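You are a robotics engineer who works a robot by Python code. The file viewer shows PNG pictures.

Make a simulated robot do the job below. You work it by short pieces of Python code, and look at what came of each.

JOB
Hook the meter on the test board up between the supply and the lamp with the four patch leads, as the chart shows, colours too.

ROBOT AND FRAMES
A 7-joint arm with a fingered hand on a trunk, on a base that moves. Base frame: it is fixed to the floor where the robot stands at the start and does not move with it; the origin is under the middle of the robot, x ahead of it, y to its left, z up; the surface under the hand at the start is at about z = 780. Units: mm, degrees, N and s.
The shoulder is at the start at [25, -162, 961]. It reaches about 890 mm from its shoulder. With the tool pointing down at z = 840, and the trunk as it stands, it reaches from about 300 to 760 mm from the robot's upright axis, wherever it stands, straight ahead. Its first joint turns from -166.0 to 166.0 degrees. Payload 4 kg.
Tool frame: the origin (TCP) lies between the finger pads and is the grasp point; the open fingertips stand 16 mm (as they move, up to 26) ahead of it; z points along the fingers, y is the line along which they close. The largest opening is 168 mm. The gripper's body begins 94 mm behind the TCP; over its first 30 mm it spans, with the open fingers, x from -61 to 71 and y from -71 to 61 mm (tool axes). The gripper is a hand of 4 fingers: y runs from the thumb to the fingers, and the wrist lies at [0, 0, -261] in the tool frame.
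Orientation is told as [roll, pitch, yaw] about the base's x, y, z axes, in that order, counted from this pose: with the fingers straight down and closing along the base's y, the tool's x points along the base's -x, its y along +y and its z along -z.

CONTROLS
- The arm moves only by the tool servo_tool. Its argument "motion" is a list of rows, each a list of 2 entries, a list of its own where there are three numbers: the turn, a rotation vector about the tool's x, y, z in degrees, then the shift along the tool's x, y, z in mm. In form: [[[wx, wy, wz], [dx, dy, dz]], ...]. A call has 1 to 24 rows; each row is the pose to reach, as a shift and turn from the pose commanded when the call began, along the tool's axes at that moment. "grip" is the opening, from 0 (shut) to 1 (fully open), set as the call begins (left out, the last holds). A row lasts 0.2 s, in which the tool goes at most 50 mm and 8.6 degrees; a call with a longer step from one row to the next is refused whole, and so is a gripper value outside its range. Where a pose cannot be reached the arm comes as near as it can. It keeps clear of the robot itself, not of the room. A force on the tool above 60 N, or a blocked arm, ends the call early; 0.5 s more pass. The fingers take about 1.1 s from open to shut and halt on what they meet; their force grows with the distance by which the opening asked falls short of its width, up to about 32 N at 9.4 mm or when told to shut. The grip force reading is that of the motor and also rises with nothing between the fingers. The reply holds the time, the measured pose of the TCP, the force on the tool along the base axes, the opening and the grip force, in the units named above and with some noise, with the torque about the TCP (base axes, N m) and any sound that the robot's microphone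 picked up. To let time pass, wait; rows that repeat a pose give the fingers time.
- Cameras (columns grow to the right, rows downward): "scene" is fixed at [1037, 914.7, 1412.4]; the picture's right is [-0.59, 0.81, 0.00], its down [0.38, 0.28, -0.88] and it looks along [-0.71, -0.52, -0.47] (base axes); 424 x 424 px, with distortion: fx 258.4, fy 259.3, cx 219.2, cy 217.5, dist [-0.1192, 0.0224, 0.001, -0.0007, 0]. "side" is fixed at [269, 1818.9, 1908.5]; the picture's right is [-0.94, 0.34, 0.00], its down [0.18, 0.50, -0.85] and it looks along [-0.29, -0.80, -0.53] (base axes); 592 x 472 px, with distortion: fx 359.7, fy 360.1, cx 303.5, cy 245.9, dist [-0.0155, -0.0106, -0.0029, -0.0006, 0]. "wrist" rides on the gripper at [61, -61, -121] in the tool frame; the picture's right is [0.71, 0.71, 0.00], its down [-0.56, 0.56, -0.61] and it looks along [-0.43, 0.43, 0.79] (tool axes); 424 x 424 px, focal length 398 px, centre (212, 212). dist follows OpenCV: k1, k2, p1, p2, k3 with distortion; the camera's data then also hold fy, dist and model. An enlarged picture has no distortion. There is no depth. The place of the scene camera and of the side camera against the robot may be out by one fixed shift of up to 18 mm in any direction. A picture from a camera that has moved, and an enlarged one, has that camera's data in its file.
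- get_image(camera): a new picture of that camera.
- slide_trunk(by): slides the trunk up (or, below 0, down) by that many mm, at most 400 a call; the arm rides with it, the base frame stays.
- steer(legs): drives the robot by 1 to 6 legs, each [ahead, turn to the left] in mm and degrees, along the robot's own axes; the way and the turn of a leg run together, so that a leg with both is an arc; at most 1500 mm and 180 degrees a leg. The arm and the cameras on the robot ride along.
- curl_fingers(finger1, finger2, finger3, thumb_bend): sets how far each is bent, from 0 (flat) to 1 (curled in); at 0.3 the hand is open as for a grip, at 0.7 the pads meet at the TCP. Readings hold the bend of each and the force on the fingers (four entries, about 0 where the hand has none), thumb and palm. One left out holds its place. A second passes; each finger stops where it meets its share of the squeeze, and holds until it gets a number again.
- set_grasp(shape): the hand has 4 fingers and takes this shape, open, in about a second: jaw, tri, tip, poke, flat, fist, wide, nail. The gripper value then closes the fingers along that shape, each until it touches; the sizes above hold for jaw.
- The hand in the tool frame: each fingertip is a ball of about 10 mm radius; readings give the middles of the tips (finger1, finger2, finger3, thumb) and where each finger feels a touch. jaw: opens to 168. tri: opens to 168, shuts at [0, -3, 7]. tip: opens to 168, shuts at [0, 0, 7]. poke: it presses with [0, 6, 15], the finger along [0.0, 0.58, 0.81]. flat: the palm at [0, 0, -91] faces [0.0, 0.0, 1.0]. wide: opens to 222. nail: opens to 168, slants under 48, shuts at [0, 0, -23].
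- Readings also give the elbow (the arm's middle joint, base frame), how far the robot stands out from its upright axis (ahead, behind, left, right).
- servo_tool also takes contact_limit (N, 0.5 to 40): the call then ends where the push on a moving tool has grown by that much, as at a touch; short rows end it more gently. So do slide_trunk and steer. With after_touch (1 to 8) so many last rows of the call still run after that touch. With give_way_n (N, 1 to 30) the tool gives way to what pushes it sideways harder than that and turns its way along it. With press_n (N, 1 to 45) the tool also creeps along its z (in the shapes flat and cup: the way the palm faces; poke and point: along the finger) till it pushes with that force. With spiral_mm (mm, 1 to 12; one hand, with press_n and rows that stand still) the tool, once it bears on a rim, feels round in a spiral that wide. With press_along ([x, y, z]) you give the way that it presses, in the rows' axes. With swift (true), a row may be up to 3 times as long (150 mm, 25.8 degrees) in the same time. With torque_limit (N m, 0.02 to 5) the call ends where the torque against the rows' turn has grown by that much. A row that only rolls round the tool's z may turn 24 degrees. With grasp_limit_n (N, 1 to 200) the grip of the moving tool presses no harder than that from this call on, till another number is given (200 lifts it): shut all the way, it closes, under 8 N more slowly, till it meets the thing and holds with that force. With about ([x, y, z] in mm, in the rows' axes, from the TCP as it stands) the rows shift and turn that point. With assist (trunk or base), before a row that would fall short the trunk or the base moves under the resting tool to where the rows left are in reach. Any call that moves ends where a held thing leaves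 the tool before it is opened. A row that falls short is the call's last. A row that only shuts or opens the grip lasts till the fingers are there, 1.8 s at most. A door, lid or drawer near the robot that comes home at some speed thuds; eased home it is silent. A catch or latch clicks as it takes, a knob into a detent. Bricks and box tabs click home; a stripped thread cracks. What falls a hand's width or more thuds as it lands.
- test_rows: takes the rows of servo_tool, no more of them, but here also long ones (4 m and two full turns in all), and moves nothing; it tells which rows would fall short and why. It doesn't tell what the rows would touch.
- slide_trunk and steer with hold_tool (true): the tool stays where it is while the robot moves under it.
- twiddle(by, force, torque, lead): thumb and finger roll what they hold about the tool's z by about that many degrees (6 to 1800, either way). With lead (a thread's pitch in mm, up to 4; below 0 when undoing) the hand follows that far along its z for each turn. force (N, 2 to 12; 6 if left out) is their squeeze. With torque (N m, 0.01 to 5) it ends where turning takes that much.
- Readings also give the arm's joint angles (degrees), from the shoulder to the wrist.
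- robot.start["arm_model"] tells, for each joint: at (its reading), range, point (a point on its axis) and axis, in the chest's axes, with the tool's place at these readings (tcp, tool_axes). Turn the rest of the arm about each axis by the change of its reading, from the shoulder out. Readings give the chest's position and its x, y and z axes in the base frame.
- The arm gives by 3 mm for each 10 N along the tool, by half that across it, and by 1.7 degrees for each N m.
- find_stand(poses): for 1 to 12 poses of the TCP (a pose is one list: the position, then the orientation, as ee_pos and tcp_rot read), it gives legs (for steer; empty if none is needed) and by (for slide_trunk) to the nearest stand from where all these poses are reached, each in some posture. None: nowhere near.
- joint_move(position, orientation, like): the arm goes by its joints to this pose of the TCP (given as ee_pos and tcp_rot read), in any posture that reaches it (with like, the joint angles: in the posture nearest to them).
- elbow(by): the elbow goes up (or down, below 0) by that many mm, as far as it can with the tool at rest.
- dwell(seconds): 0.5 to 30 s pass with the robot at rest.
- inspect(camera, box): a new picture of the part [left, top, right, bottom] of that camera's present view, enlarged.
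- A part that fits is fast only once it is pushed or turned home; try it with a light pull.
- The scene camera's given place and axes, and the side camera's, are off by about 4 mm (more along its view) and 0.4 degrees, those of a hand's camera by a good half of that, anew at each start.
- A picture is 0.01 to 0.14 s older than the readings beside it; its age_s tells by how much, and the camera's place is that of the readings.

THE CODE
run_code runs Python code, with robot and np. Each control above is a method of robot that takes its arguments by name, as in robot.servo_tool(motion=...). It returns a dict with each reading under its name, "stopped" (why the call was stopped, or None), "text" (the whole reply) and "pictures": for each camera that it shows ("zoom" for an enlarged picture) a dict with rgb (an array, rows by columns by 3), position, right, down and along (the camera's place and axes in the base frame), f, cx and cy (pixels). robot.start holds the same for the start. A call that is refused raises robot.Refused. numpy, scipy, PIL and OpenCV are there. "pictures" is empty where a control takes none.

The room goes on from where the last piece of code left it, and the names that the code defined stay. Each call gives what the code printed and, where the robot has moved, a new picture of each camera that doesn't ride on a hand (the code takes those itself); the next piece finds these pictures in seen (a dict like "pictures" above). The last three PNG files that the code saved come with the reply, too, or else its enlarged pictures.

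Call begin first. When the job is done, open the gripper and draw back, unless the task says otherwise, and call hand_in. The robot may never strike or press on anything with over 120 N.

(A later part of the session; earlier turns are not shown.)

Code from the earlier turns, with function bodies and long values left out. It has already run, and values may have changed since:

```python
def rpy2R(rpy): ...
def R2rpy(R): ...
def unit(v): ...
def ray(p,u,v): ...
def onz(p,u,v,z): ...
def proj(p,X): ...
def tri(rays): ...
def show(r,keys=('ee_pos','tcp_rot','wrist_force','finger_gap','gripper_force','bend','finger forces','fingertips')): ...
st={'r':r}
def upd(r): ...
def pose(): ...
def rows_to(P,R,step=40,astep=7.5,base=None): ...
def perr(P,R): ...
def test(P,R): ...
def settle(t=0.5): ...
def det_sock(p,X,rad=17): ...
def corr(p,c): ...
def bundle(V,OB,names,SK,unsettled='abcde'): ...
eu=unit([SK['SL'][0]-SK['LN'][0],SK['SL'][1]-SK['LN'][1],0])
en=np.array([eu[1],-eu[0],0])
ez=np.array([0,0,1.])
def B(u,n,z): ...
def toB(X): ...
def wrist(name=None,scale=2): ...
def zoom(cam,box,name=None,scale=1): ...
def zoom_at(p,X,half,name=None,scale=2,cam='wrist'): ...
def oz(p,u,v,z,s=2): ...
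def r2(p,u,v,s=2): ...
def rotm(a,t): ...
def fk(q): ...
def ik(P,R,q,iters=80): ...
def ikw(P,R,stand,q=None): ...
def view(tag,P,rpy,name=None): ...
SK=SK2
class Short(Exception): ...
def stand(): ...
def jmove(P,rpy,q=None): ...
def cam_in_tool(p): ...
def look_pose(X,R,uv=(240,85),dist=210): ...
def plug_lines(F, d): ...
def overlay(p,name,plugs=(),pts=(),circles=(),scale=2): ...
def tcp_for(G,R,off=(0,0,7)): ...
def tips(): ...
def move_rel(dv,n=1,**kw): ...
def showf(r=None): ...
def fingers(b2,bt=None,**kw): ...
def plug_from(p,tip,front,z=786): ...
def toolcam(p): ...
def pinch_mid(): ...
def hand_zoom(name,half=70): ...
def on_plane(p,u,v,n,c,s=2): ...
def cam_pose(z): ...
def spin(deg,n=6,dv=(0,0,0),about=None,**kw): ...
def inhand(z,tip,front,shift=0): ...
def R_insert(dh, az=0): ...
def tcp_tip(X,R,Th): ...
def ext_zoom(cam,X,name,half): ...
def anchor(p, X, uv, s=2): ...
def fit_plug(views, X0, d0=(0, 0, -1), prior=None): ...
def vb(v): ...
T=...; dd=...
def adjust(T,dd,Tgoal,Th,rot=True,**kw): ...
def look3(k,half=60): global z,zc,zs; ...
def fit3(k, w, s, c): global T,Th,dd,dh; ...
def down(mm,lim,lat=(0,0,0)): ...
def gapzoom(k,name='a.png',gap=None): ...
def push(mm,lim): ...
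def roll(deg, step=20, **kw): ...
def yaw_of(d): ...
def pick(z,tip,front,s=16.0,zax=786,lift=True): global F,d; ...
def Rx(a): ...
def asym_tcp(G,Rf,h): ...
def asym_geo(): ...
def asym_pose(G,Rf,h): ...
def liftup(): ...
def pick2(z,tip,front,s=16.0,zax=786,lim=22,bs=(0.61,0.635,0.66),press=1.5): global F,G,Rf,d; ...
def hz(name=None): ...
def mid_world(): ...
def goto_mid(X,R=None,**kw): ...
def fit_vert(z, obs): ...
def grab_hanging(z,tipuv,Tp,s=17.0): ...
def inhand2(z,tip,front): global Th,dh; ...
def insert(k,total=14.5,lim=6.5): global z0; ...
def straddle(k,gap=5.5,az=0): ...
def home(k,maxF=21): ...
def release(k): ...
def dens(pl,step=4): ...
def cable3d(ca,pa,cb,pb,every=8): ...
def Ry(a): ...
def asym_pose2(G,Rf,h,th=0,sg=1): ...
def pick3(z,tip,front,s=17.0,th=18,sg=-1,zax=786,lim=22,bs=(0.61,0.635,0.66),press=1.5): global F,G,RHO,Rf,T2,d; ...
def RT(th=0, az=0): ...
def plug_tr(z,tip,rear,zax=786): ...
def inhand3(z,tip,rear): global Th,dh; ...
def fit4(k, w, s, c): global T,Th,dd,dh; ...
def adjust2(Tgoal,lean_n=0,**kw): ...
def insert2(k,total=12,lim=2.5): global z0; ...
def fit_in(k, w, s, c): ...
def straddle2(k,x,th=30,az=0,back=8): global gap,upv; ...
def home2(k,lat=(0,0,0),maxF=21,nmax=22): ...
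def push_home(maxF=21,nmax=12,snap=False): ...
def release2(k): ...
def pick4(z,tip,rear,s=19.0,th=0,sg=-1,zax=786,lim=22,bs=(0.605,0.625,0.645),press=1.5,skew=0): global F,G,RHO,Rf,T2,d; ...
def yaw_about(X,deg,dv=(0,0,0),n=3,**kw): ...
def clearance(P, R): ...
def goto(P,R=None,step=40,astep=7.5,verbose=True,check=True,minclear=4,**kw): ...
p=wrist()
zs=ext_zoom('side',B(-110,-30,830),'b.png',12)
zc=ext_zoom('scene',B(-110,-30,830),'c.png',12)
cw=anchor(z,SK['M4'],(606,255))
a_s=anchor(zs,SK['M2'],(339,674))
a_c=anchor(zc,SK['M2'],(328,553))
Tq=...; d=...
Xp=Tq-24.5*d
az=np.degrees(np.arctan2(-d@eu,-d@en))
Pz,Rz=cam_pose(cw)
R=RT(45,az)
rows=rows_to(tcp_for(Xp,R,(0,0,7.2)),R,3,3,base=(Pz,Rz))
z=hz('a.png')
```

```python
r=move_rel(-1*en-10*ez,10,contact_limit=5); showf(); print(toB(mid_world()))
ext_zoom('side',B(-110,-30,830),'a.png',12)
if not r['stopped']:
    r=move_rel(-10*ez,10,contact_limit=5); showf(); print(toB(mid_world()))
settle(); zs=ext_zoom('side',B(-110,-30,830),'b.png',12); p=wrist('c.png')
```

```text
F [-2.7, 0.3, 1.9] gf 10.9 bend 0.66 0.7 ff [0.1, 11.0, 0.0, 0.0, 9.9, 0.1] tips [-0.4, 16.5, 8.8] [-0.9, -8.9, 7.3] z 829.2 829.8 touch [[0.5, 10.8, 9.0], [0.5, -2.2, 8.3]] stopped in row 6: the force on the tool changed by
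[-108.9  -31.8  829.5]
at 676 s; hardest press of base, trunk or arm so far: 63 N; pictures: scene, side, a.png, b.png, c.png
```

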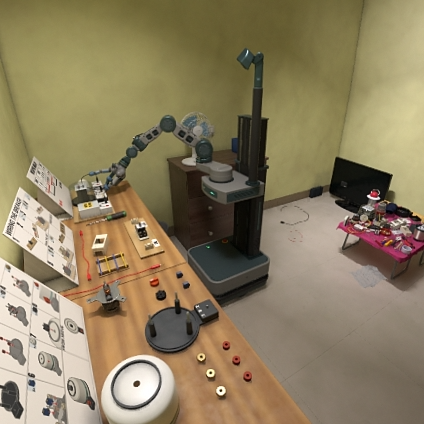

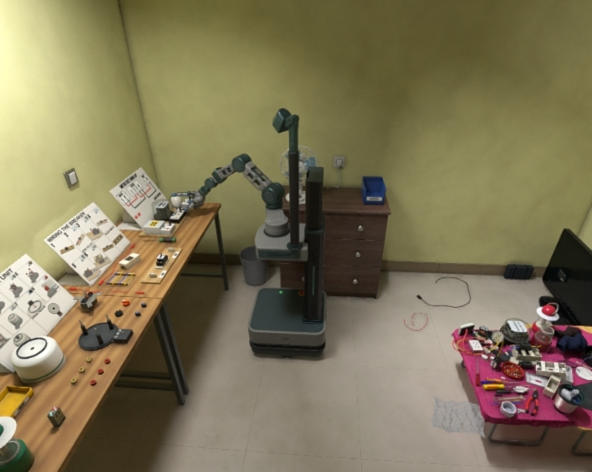

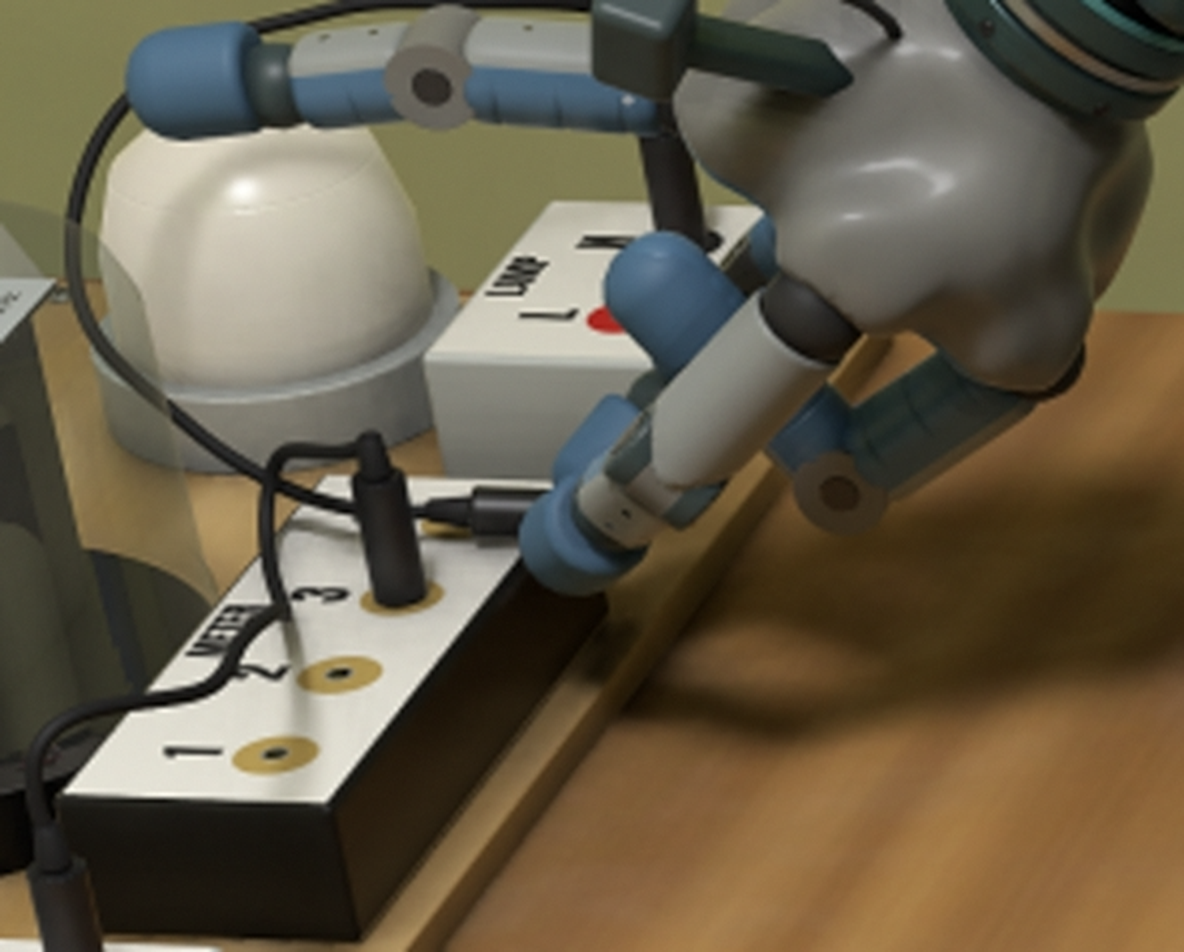

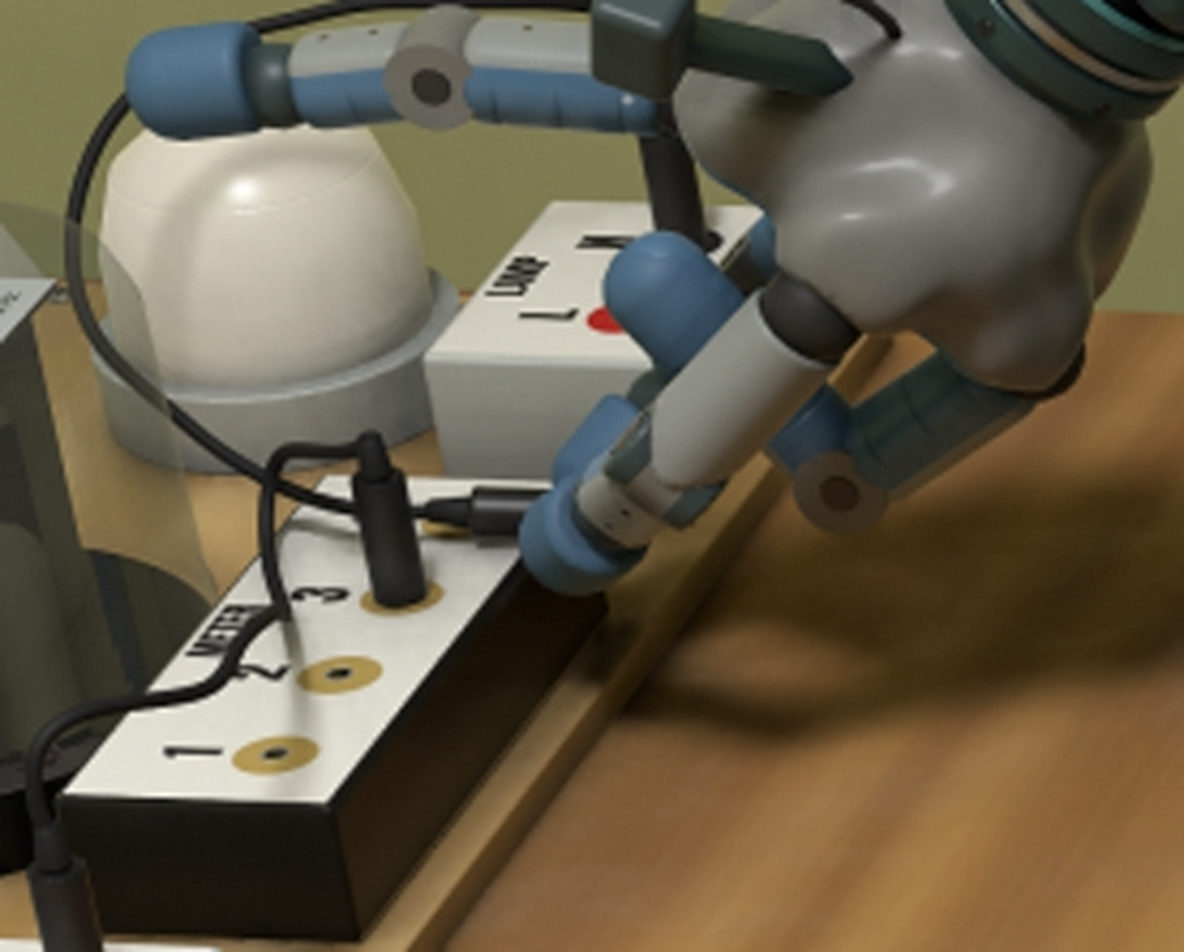

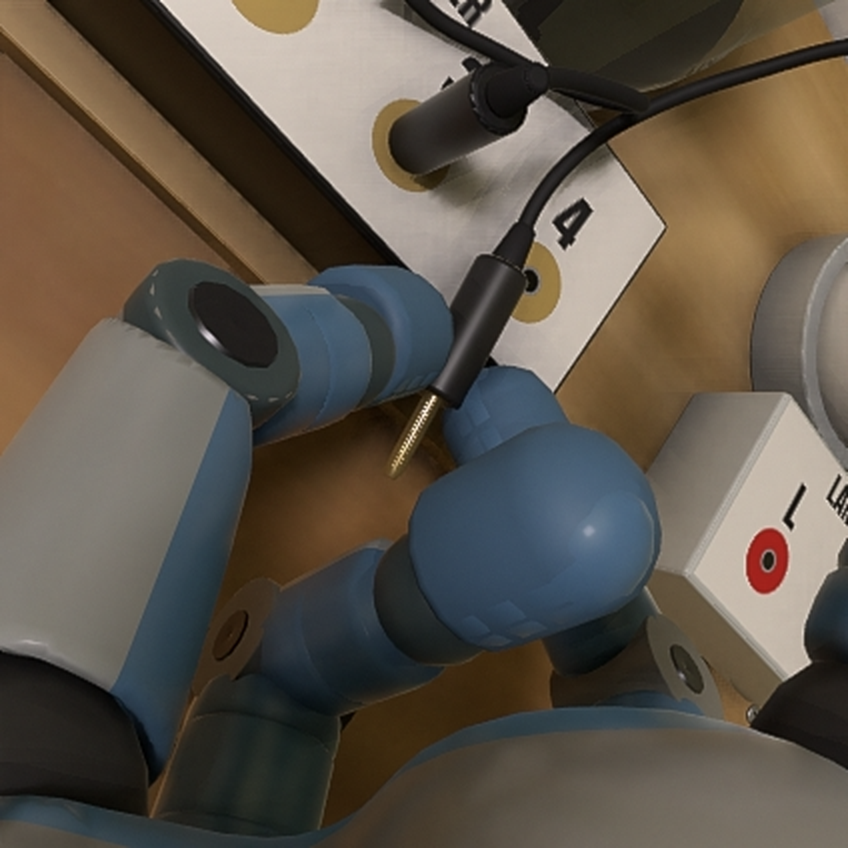

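```python
move_rel(-5*en,3); showf()
r=move_rel(-10*ez,10,contact_limit=5); showf(); print(toB(mid_world()))
ext_zoom('side',B(-110,-30,830),'a.png',12)
if not r['stopped']:
    r=move_rel(-10*ez,10,contact_limit=5); showf(); print(toB(mid_world()))
settle(); zs=ext_zoom('side',B(-110,-30,830),'b.png',12); p=wrist('c.png')
```

```text
F [0.4, -0.1, 1.0] gf 9.5 bend 0.66 0.7 ff [0.0, 9.3, 0.1, 0.1, 9.3, 0.0] tips [-0.4, 16.5, 8.8] [-0.9, -8.9, 7.3] z 829.1 829.7 touch [[-0.2, 10.6, 7.6], [-0.6, -2.2, 8.3]] 
F [0.2, 0.8, 2.0] gf 9.5 bend 0.65 0.7 ff [0.0, 8.9, 0.0, 0.1, 9.7, 0.0] tips [-0.1, 17.0, 10.3] [0.2, -7.2, 7.2] z 819.7 822.1 touch [[-0.4, 10.3, 9.3], [-0.4, 0.0, 8.1]] 
[-108.7  -36.6  820.9]
F [-0.5, 0.9, 1.9] gf 9.9 bend 0.65 0.7 ff [0.1, 9.3, 0.0, 0.0, 9.9, 0.0] tips [-0.1, 17.0, 10.3] [0.2, -7.2, 7.2] z 809.6 812.0 touch [[0.2, 10.7, 9.2], [0.1, -1.2, 6.6]] 
[-108.2  -35.4  810.8]
at 683 s; hardest press of base, trunk or arm so far: 63 N; pictures: scene, side, a.png, b.png, c.png
```

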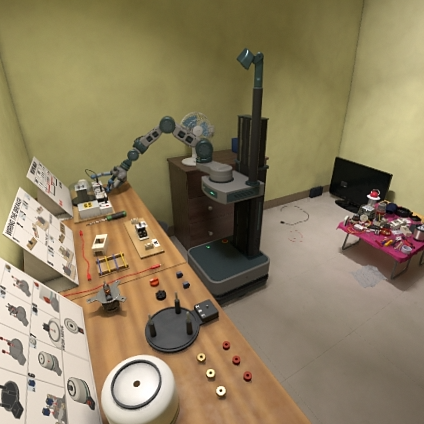

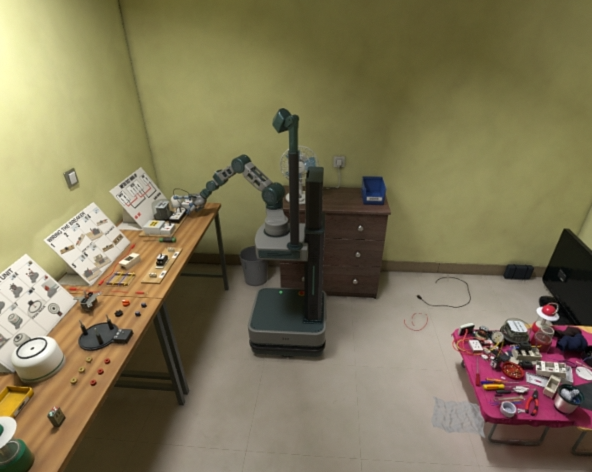

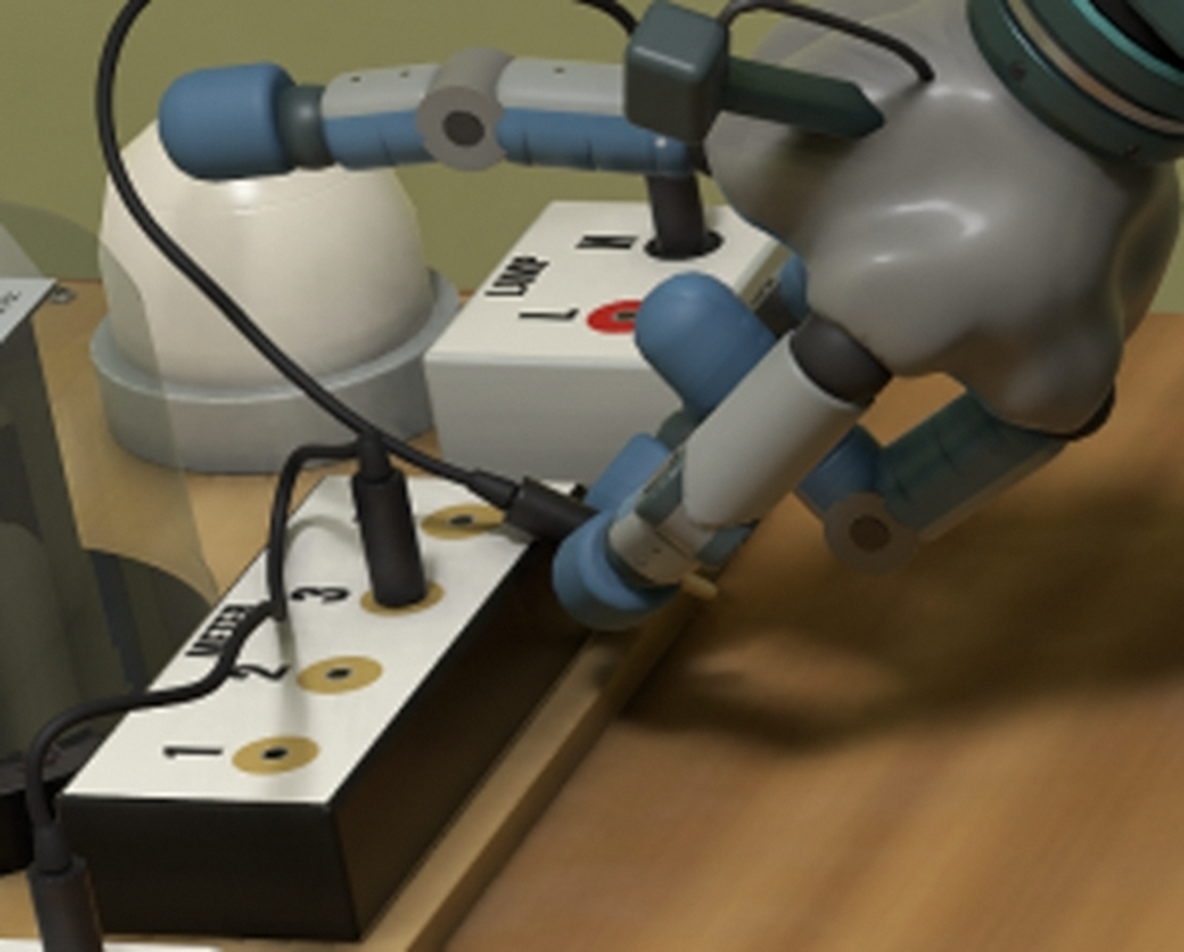

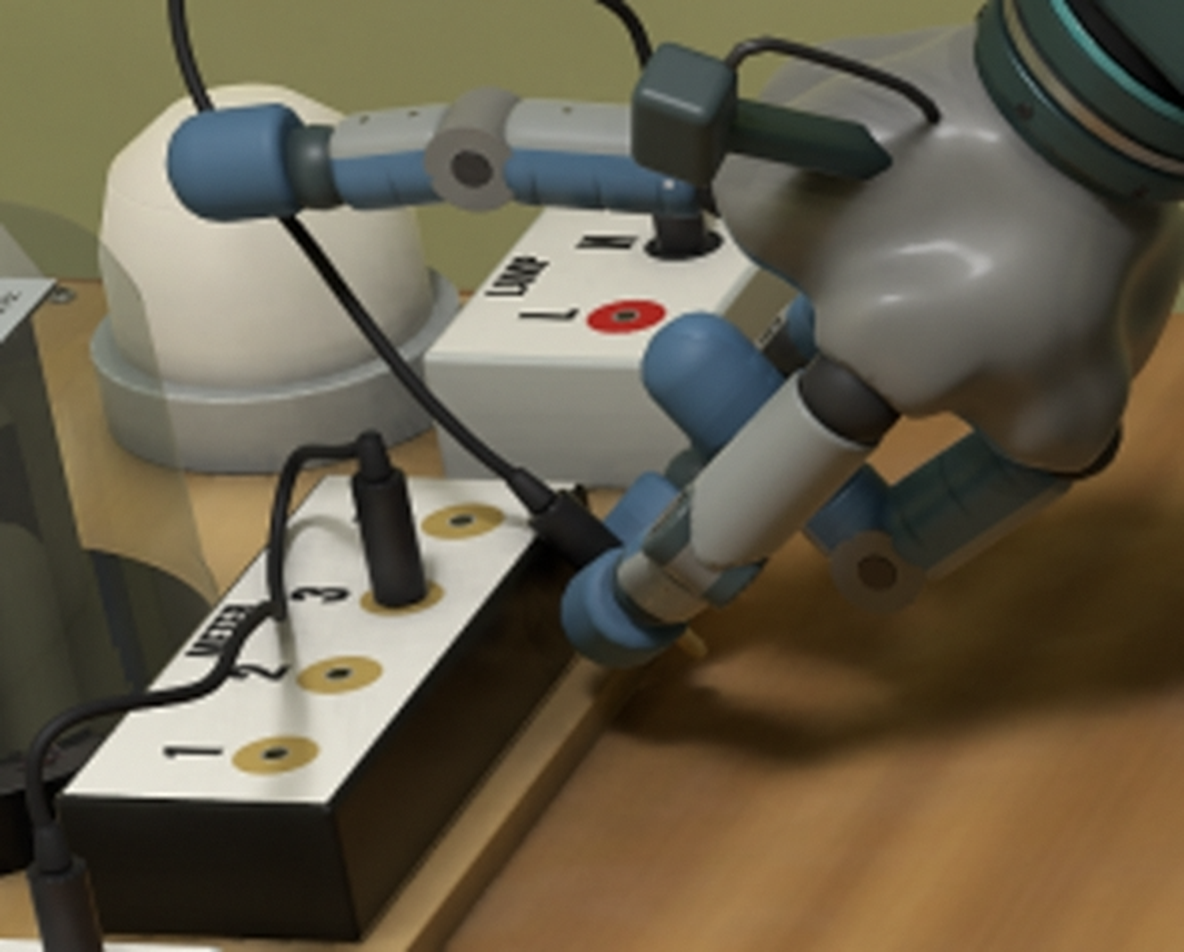

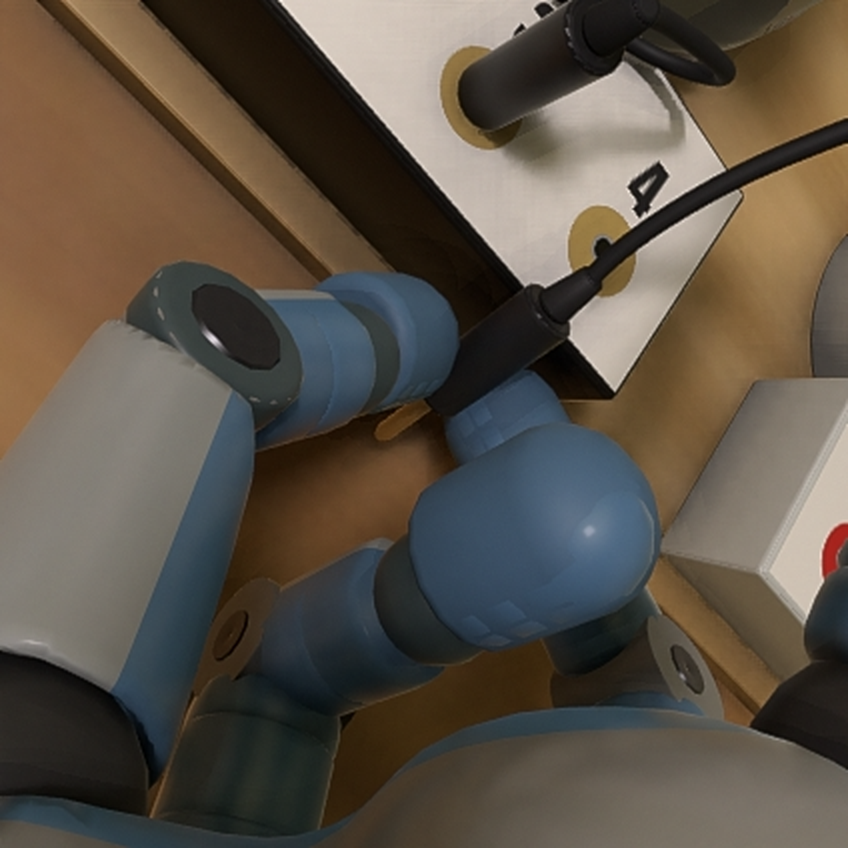

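```python
dh=np.array([-np.cos(np.radians(7)),0,np.sin(np.radians(7))]); Th=np.array([0,4.8,8.3])+24*dh
move_rel(-4*en+20*ez,4,contact_limit=4); move_rel(35*ez,4); showf()
R=RT(7,12)
goto(tcp_tip(SK['M4']+[0,0,40]-10*en,R,Th),R,10,5); showf()
goto(tcp_tip(SK['M4']+[0,0,14],R,Th),R,6,4,contact_limit=3); settle(); showf()
look3('M4')
```

```text
F [0.6, -0.5, -0.4] gf 9.6 bend 0.65 0.7 ff [0.0, 9.0, 0.0, 0.0, 8.9, 0.0] tips [-0.1, 17.0, 10.3] [0.2, -7.2, 7.2] z 863.1 865.4 touch [[0.0, 11.5, 9.4], [-0.2, -1.1, 7.0]] 
goto [ 277.1 -511.8  888.9] err [ 0.6 -0.6 -0.9] 0.4 F [0.6, -0.2, -0.3] q [88.5, -56.1, 64.4, 77.6, -51.7, -29.5, 51.4] 
F [0.6, -0.2, -0.3] gf 9.0 bend 0.65 0.7 ff [0.0, 9.0, 0.0, 0.1, 9.2, 0.0] tips [-0.1, 17.0, 10.3] [0.2, -7.2, 7.2] z 888.5 889.1 touch [[-0.8, 10.7, 9.0], [0.1, -1.5, 6.2]] 
goto [ 286.3 -515.9  862.9] err [-1.5 -1.   1. ] 0.2 F [0.0, 0.8, 0.2] q [85.5, -52.9, 70.3, 72.4, -52.8, -29.4, 50.3] 
F [0.4, 0.3, 0.3] gf 9.4 bend 0.65 0.7 ff [0.1, 9.0, 0.1, 0.0, 9.2, 0.0] tips [-0.1, 17.0, 10.3] [0.2, -7.2, 7.2] z 860.6 861.3 touch [[0.0, 10.8, 9.1], [0.0, -1.0, 7.8]]
at 689 s; hardest press of base, trunk or arm so far: 63 N; pictures: scene, side, a.png, b.png, c.png
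```

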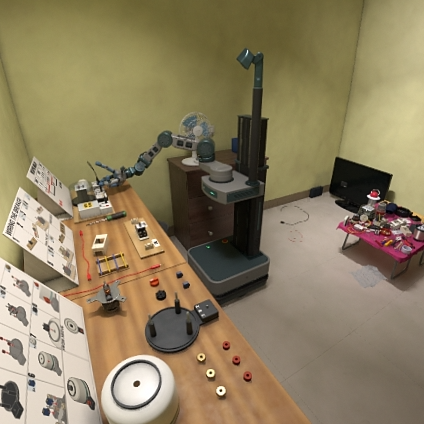

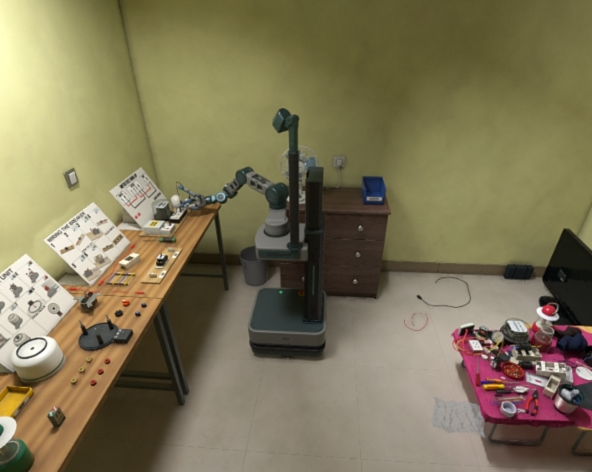

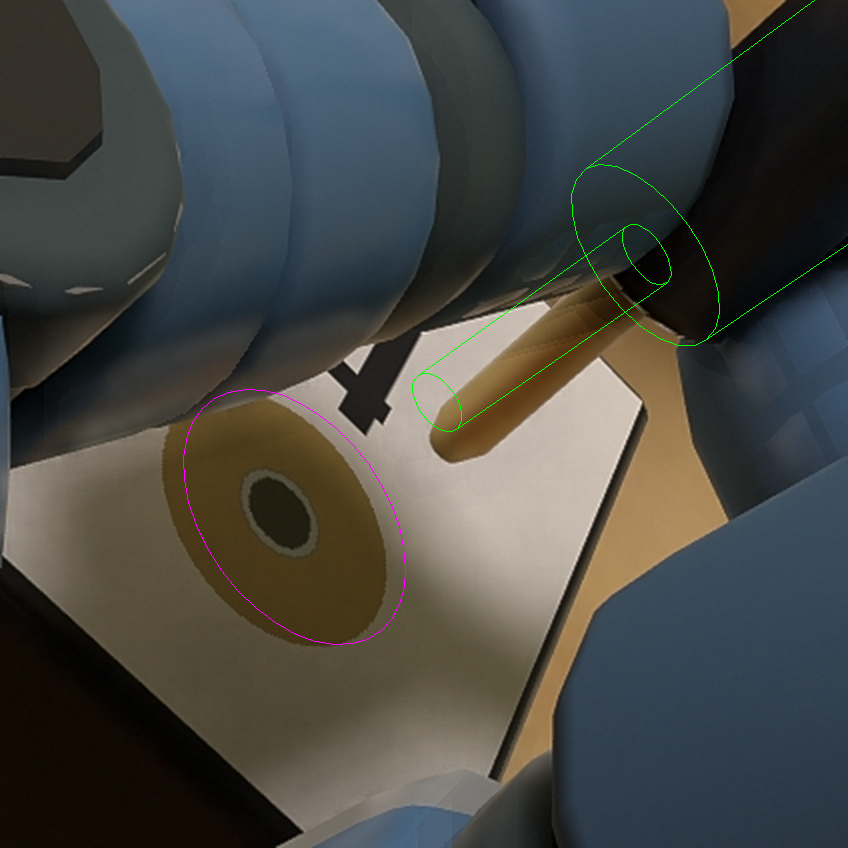

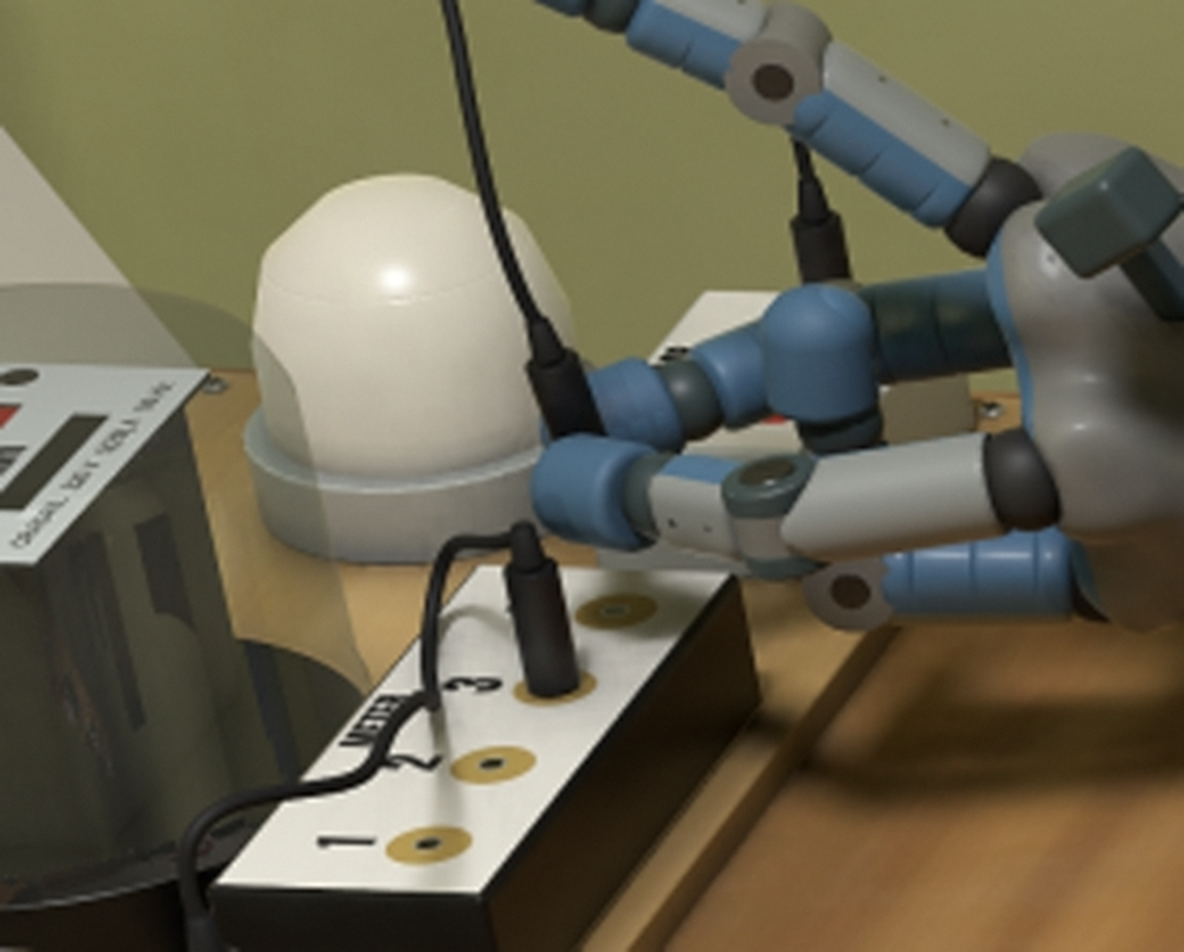

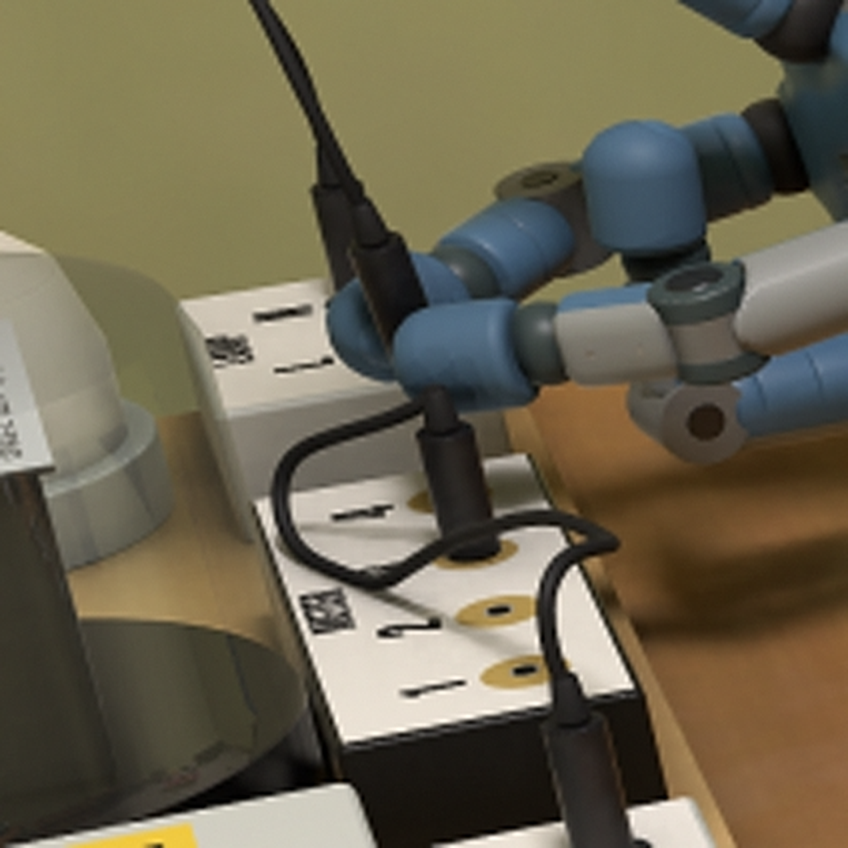

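```python
def touch_mid():
    t=[x for x in st['r']['touch'] if x]; return np.mean(t,axis=0) if len(t)==2 else None
def fit5(k,w,s,c,ks=None,kc=None,sg_t=1.2):
    global T,dd,Th,dh
    S_=SK[k]; views=[]
    cw=anchor(z,S_,w[0]); views.append((cw,0.2,[(0,w[1])]+[(None,x) for x in w[2:] if x]))
    for cam,o,kk in ((zs,s,ks),(zc,c,kc)):
        if o: views.append((anchor(cam,SK[kk or k],o[0]),0.6,([(0,o[1])] if o[1] else [])+([(57,o[2])] if o[2] else [])))
    Pz,Rz=cam_pose(cw); d0=Rz@dh; tm=touch_mid()
    def prior(T,d):
        out=list((d-d0)/0.2)
        if tm is not None:
            v=Pz+Rz@tm-T; out+=list((v-(v@d)*d)/sg_t)
        return out
    T,dd=fit_plug(views,S_+[0,0,8],prior=prior)
    print('tip-socket',vb(T-S_),'pin leans toward (u,n)',np.degrees(vb(dd)[:2]))
    Th=Rz.T@(T-Pz); dh=Rz.T@dd; print('Th',Th,np.round(dh,3).tolist(),'theta %.1f'%np.degrees(np.arcsin(dh[2])))
fit5('M4',((279,513),(446,446),(622,296)),((615,610),None,(538,316)),((497,610),None,(361,200)),kc='M2')
```

```text
fit rms 0.61 sd [0.69, 0.55, 0.58] [0.9, 0.9]
tip-socket [-1.5 -3.4 15.6] pin leans toward (u,n) [-2.5 -6.9]
Th [-22.6   4.8   6.1] [-1.0, 0.019, -0.006] theta -0.4
at 689 s; hardest press of base, trunk or arm so far: 63 N; pictures: none, as the robot has not moved
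```

```python
adjust2(SK['M4']+[0,0,4],-5,contact_limit=2); settle(); showf(); print('clear',clearance(*pose()))
look3('M4',40); overlay(z,'a.png')
```

```text
F [0.1, 0.3, 0.5] gf 9.1 bend 0.65 0.7 ff [0.0, 9.0, 0.1, 0.1, 9.0, 0.1] tips [-0.1, 17.0, 10.3] [0.2, -7.2, 7.2] z 849.1 850.6 touch [[-0.2, 11.2, 8.8], [0.1, -0.8, 7.3]] 
clear 16.70216423612294
at 691 s; hardest press of base, trunk or arm so far: 63 N; pictures: scene, side, b.png, c.png, a.png
```

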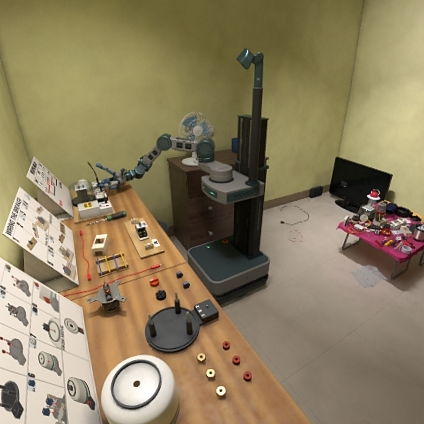

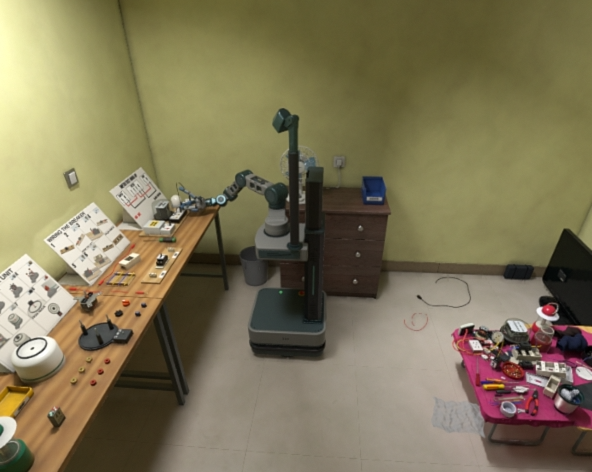

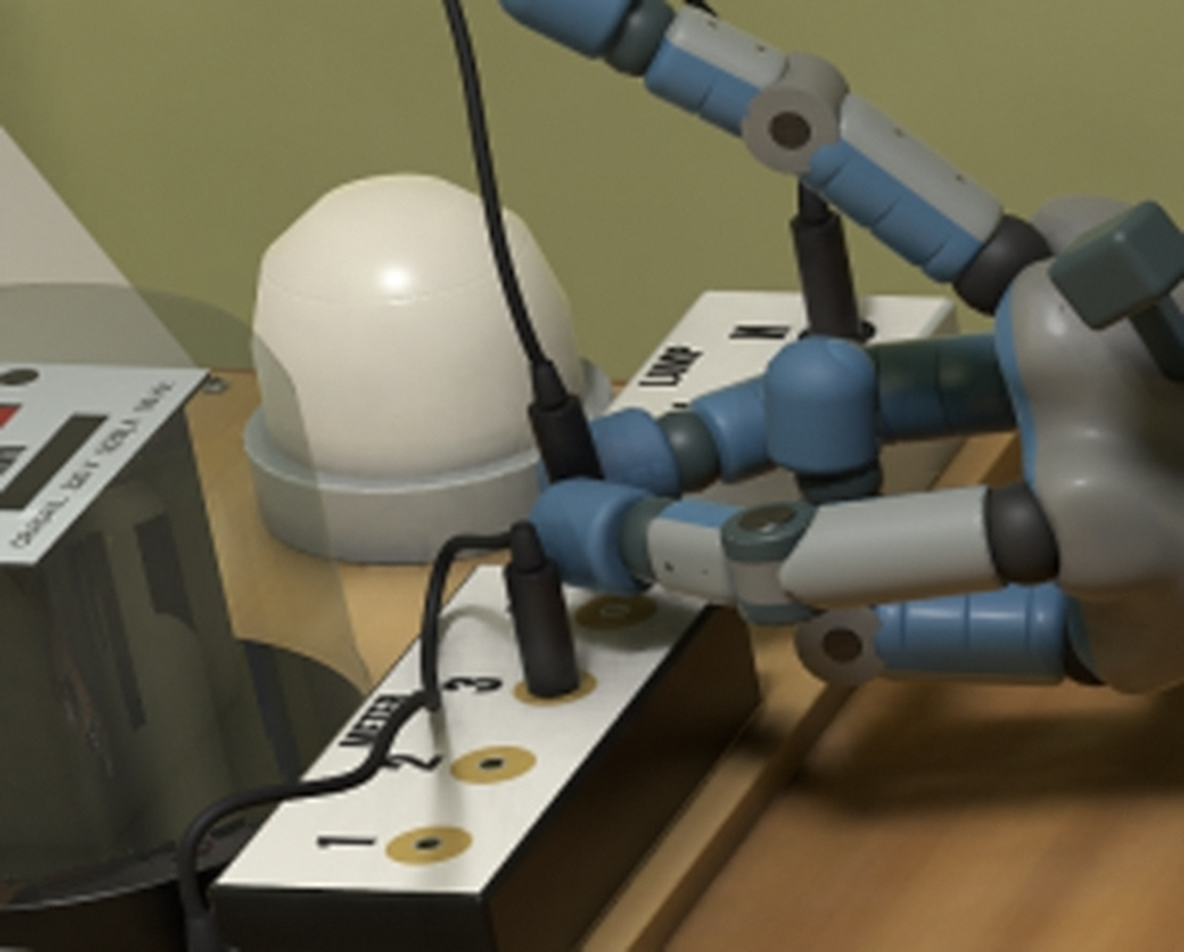

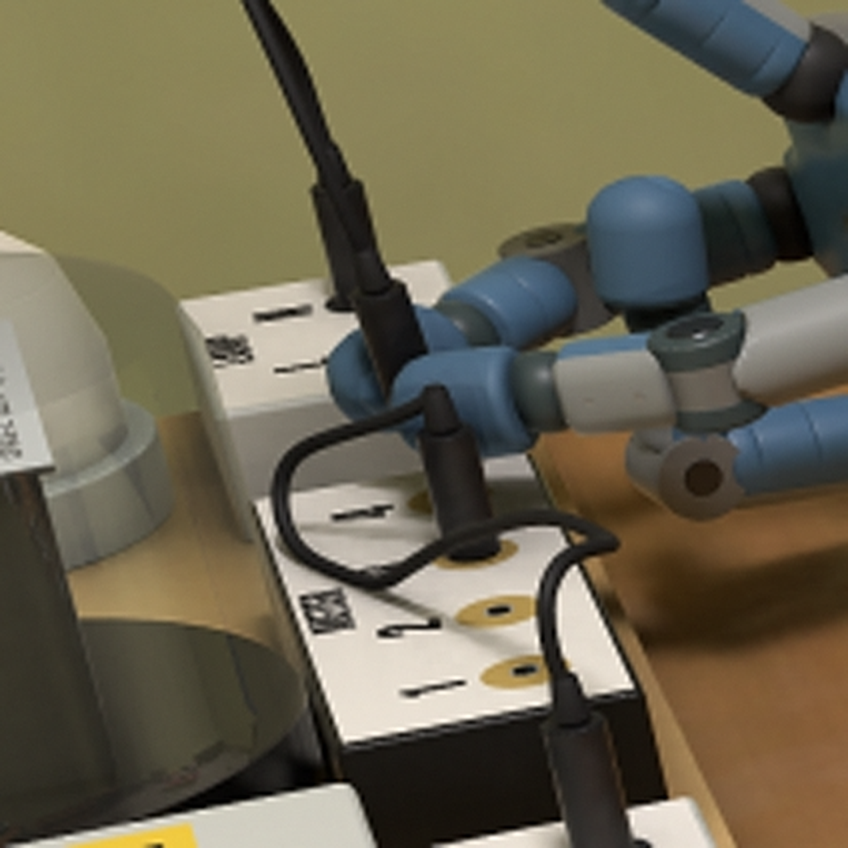

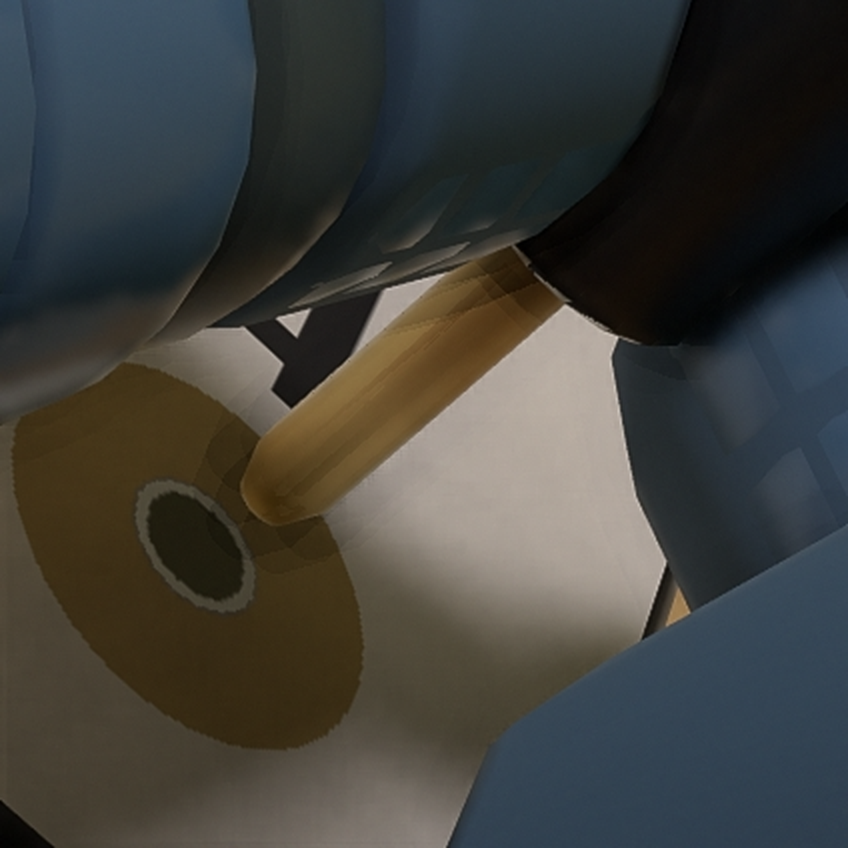

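```python
fit5('M4',((195,545),(264,500),(538,272)),((615,610),None,(542,361)),((497,610),None,(365,247)),kc='M2')
S_=SK['M4']; h=(T-S_)[2]; z0=pose()[0][2]-h
lat=(S_-T)*[1,1,0]
if np.linalg.norm(lat)<2.5:
    move_rel(lat,1); settle()
    r=down(h+3.5,2); settle(); showf(); print('clear',clearance(*pose()))
look3('M4',40); overlay(z,'a.png')
```

```text
fit rms 0.49 sd [0.7, 0.53, 0.55] [0.9, 0.9]
tip-socket [-0.2 -0.3  4.2] pin leans toward (u,n) [-0.  -5.3]
Th [-22.8   4.9   6.3] [-1.0, 0.016, -0.009] theta -0.5
depth 2.6 Fb [ 0.5 -0.  -0.8] ff [0.0, 9.0, 0.1, 0.0, 9.1, 0.0] [-0.1, 17.0, 10.3] [0.2, -7.2, 7.2]  
F [-0.5, -0.5, 0.4] gf 9.3 bend 0.65 0.7 ff [0.0, 9.0, 0.0, 0.0, 9.0, 0.1] tips [-0.1, 17.0, 10.3] [0.2, -7.2, 7.2] z 842.3 843.8 touch [[-0.4, 11.6, 9.0], [0.1, -1.3, 7.0]] 
clear 9.90850638092013
at 695 s; hardest press of base, trunk or arm so far: 63 N; pictures: scene, side, b.png, c.png, a.png
```

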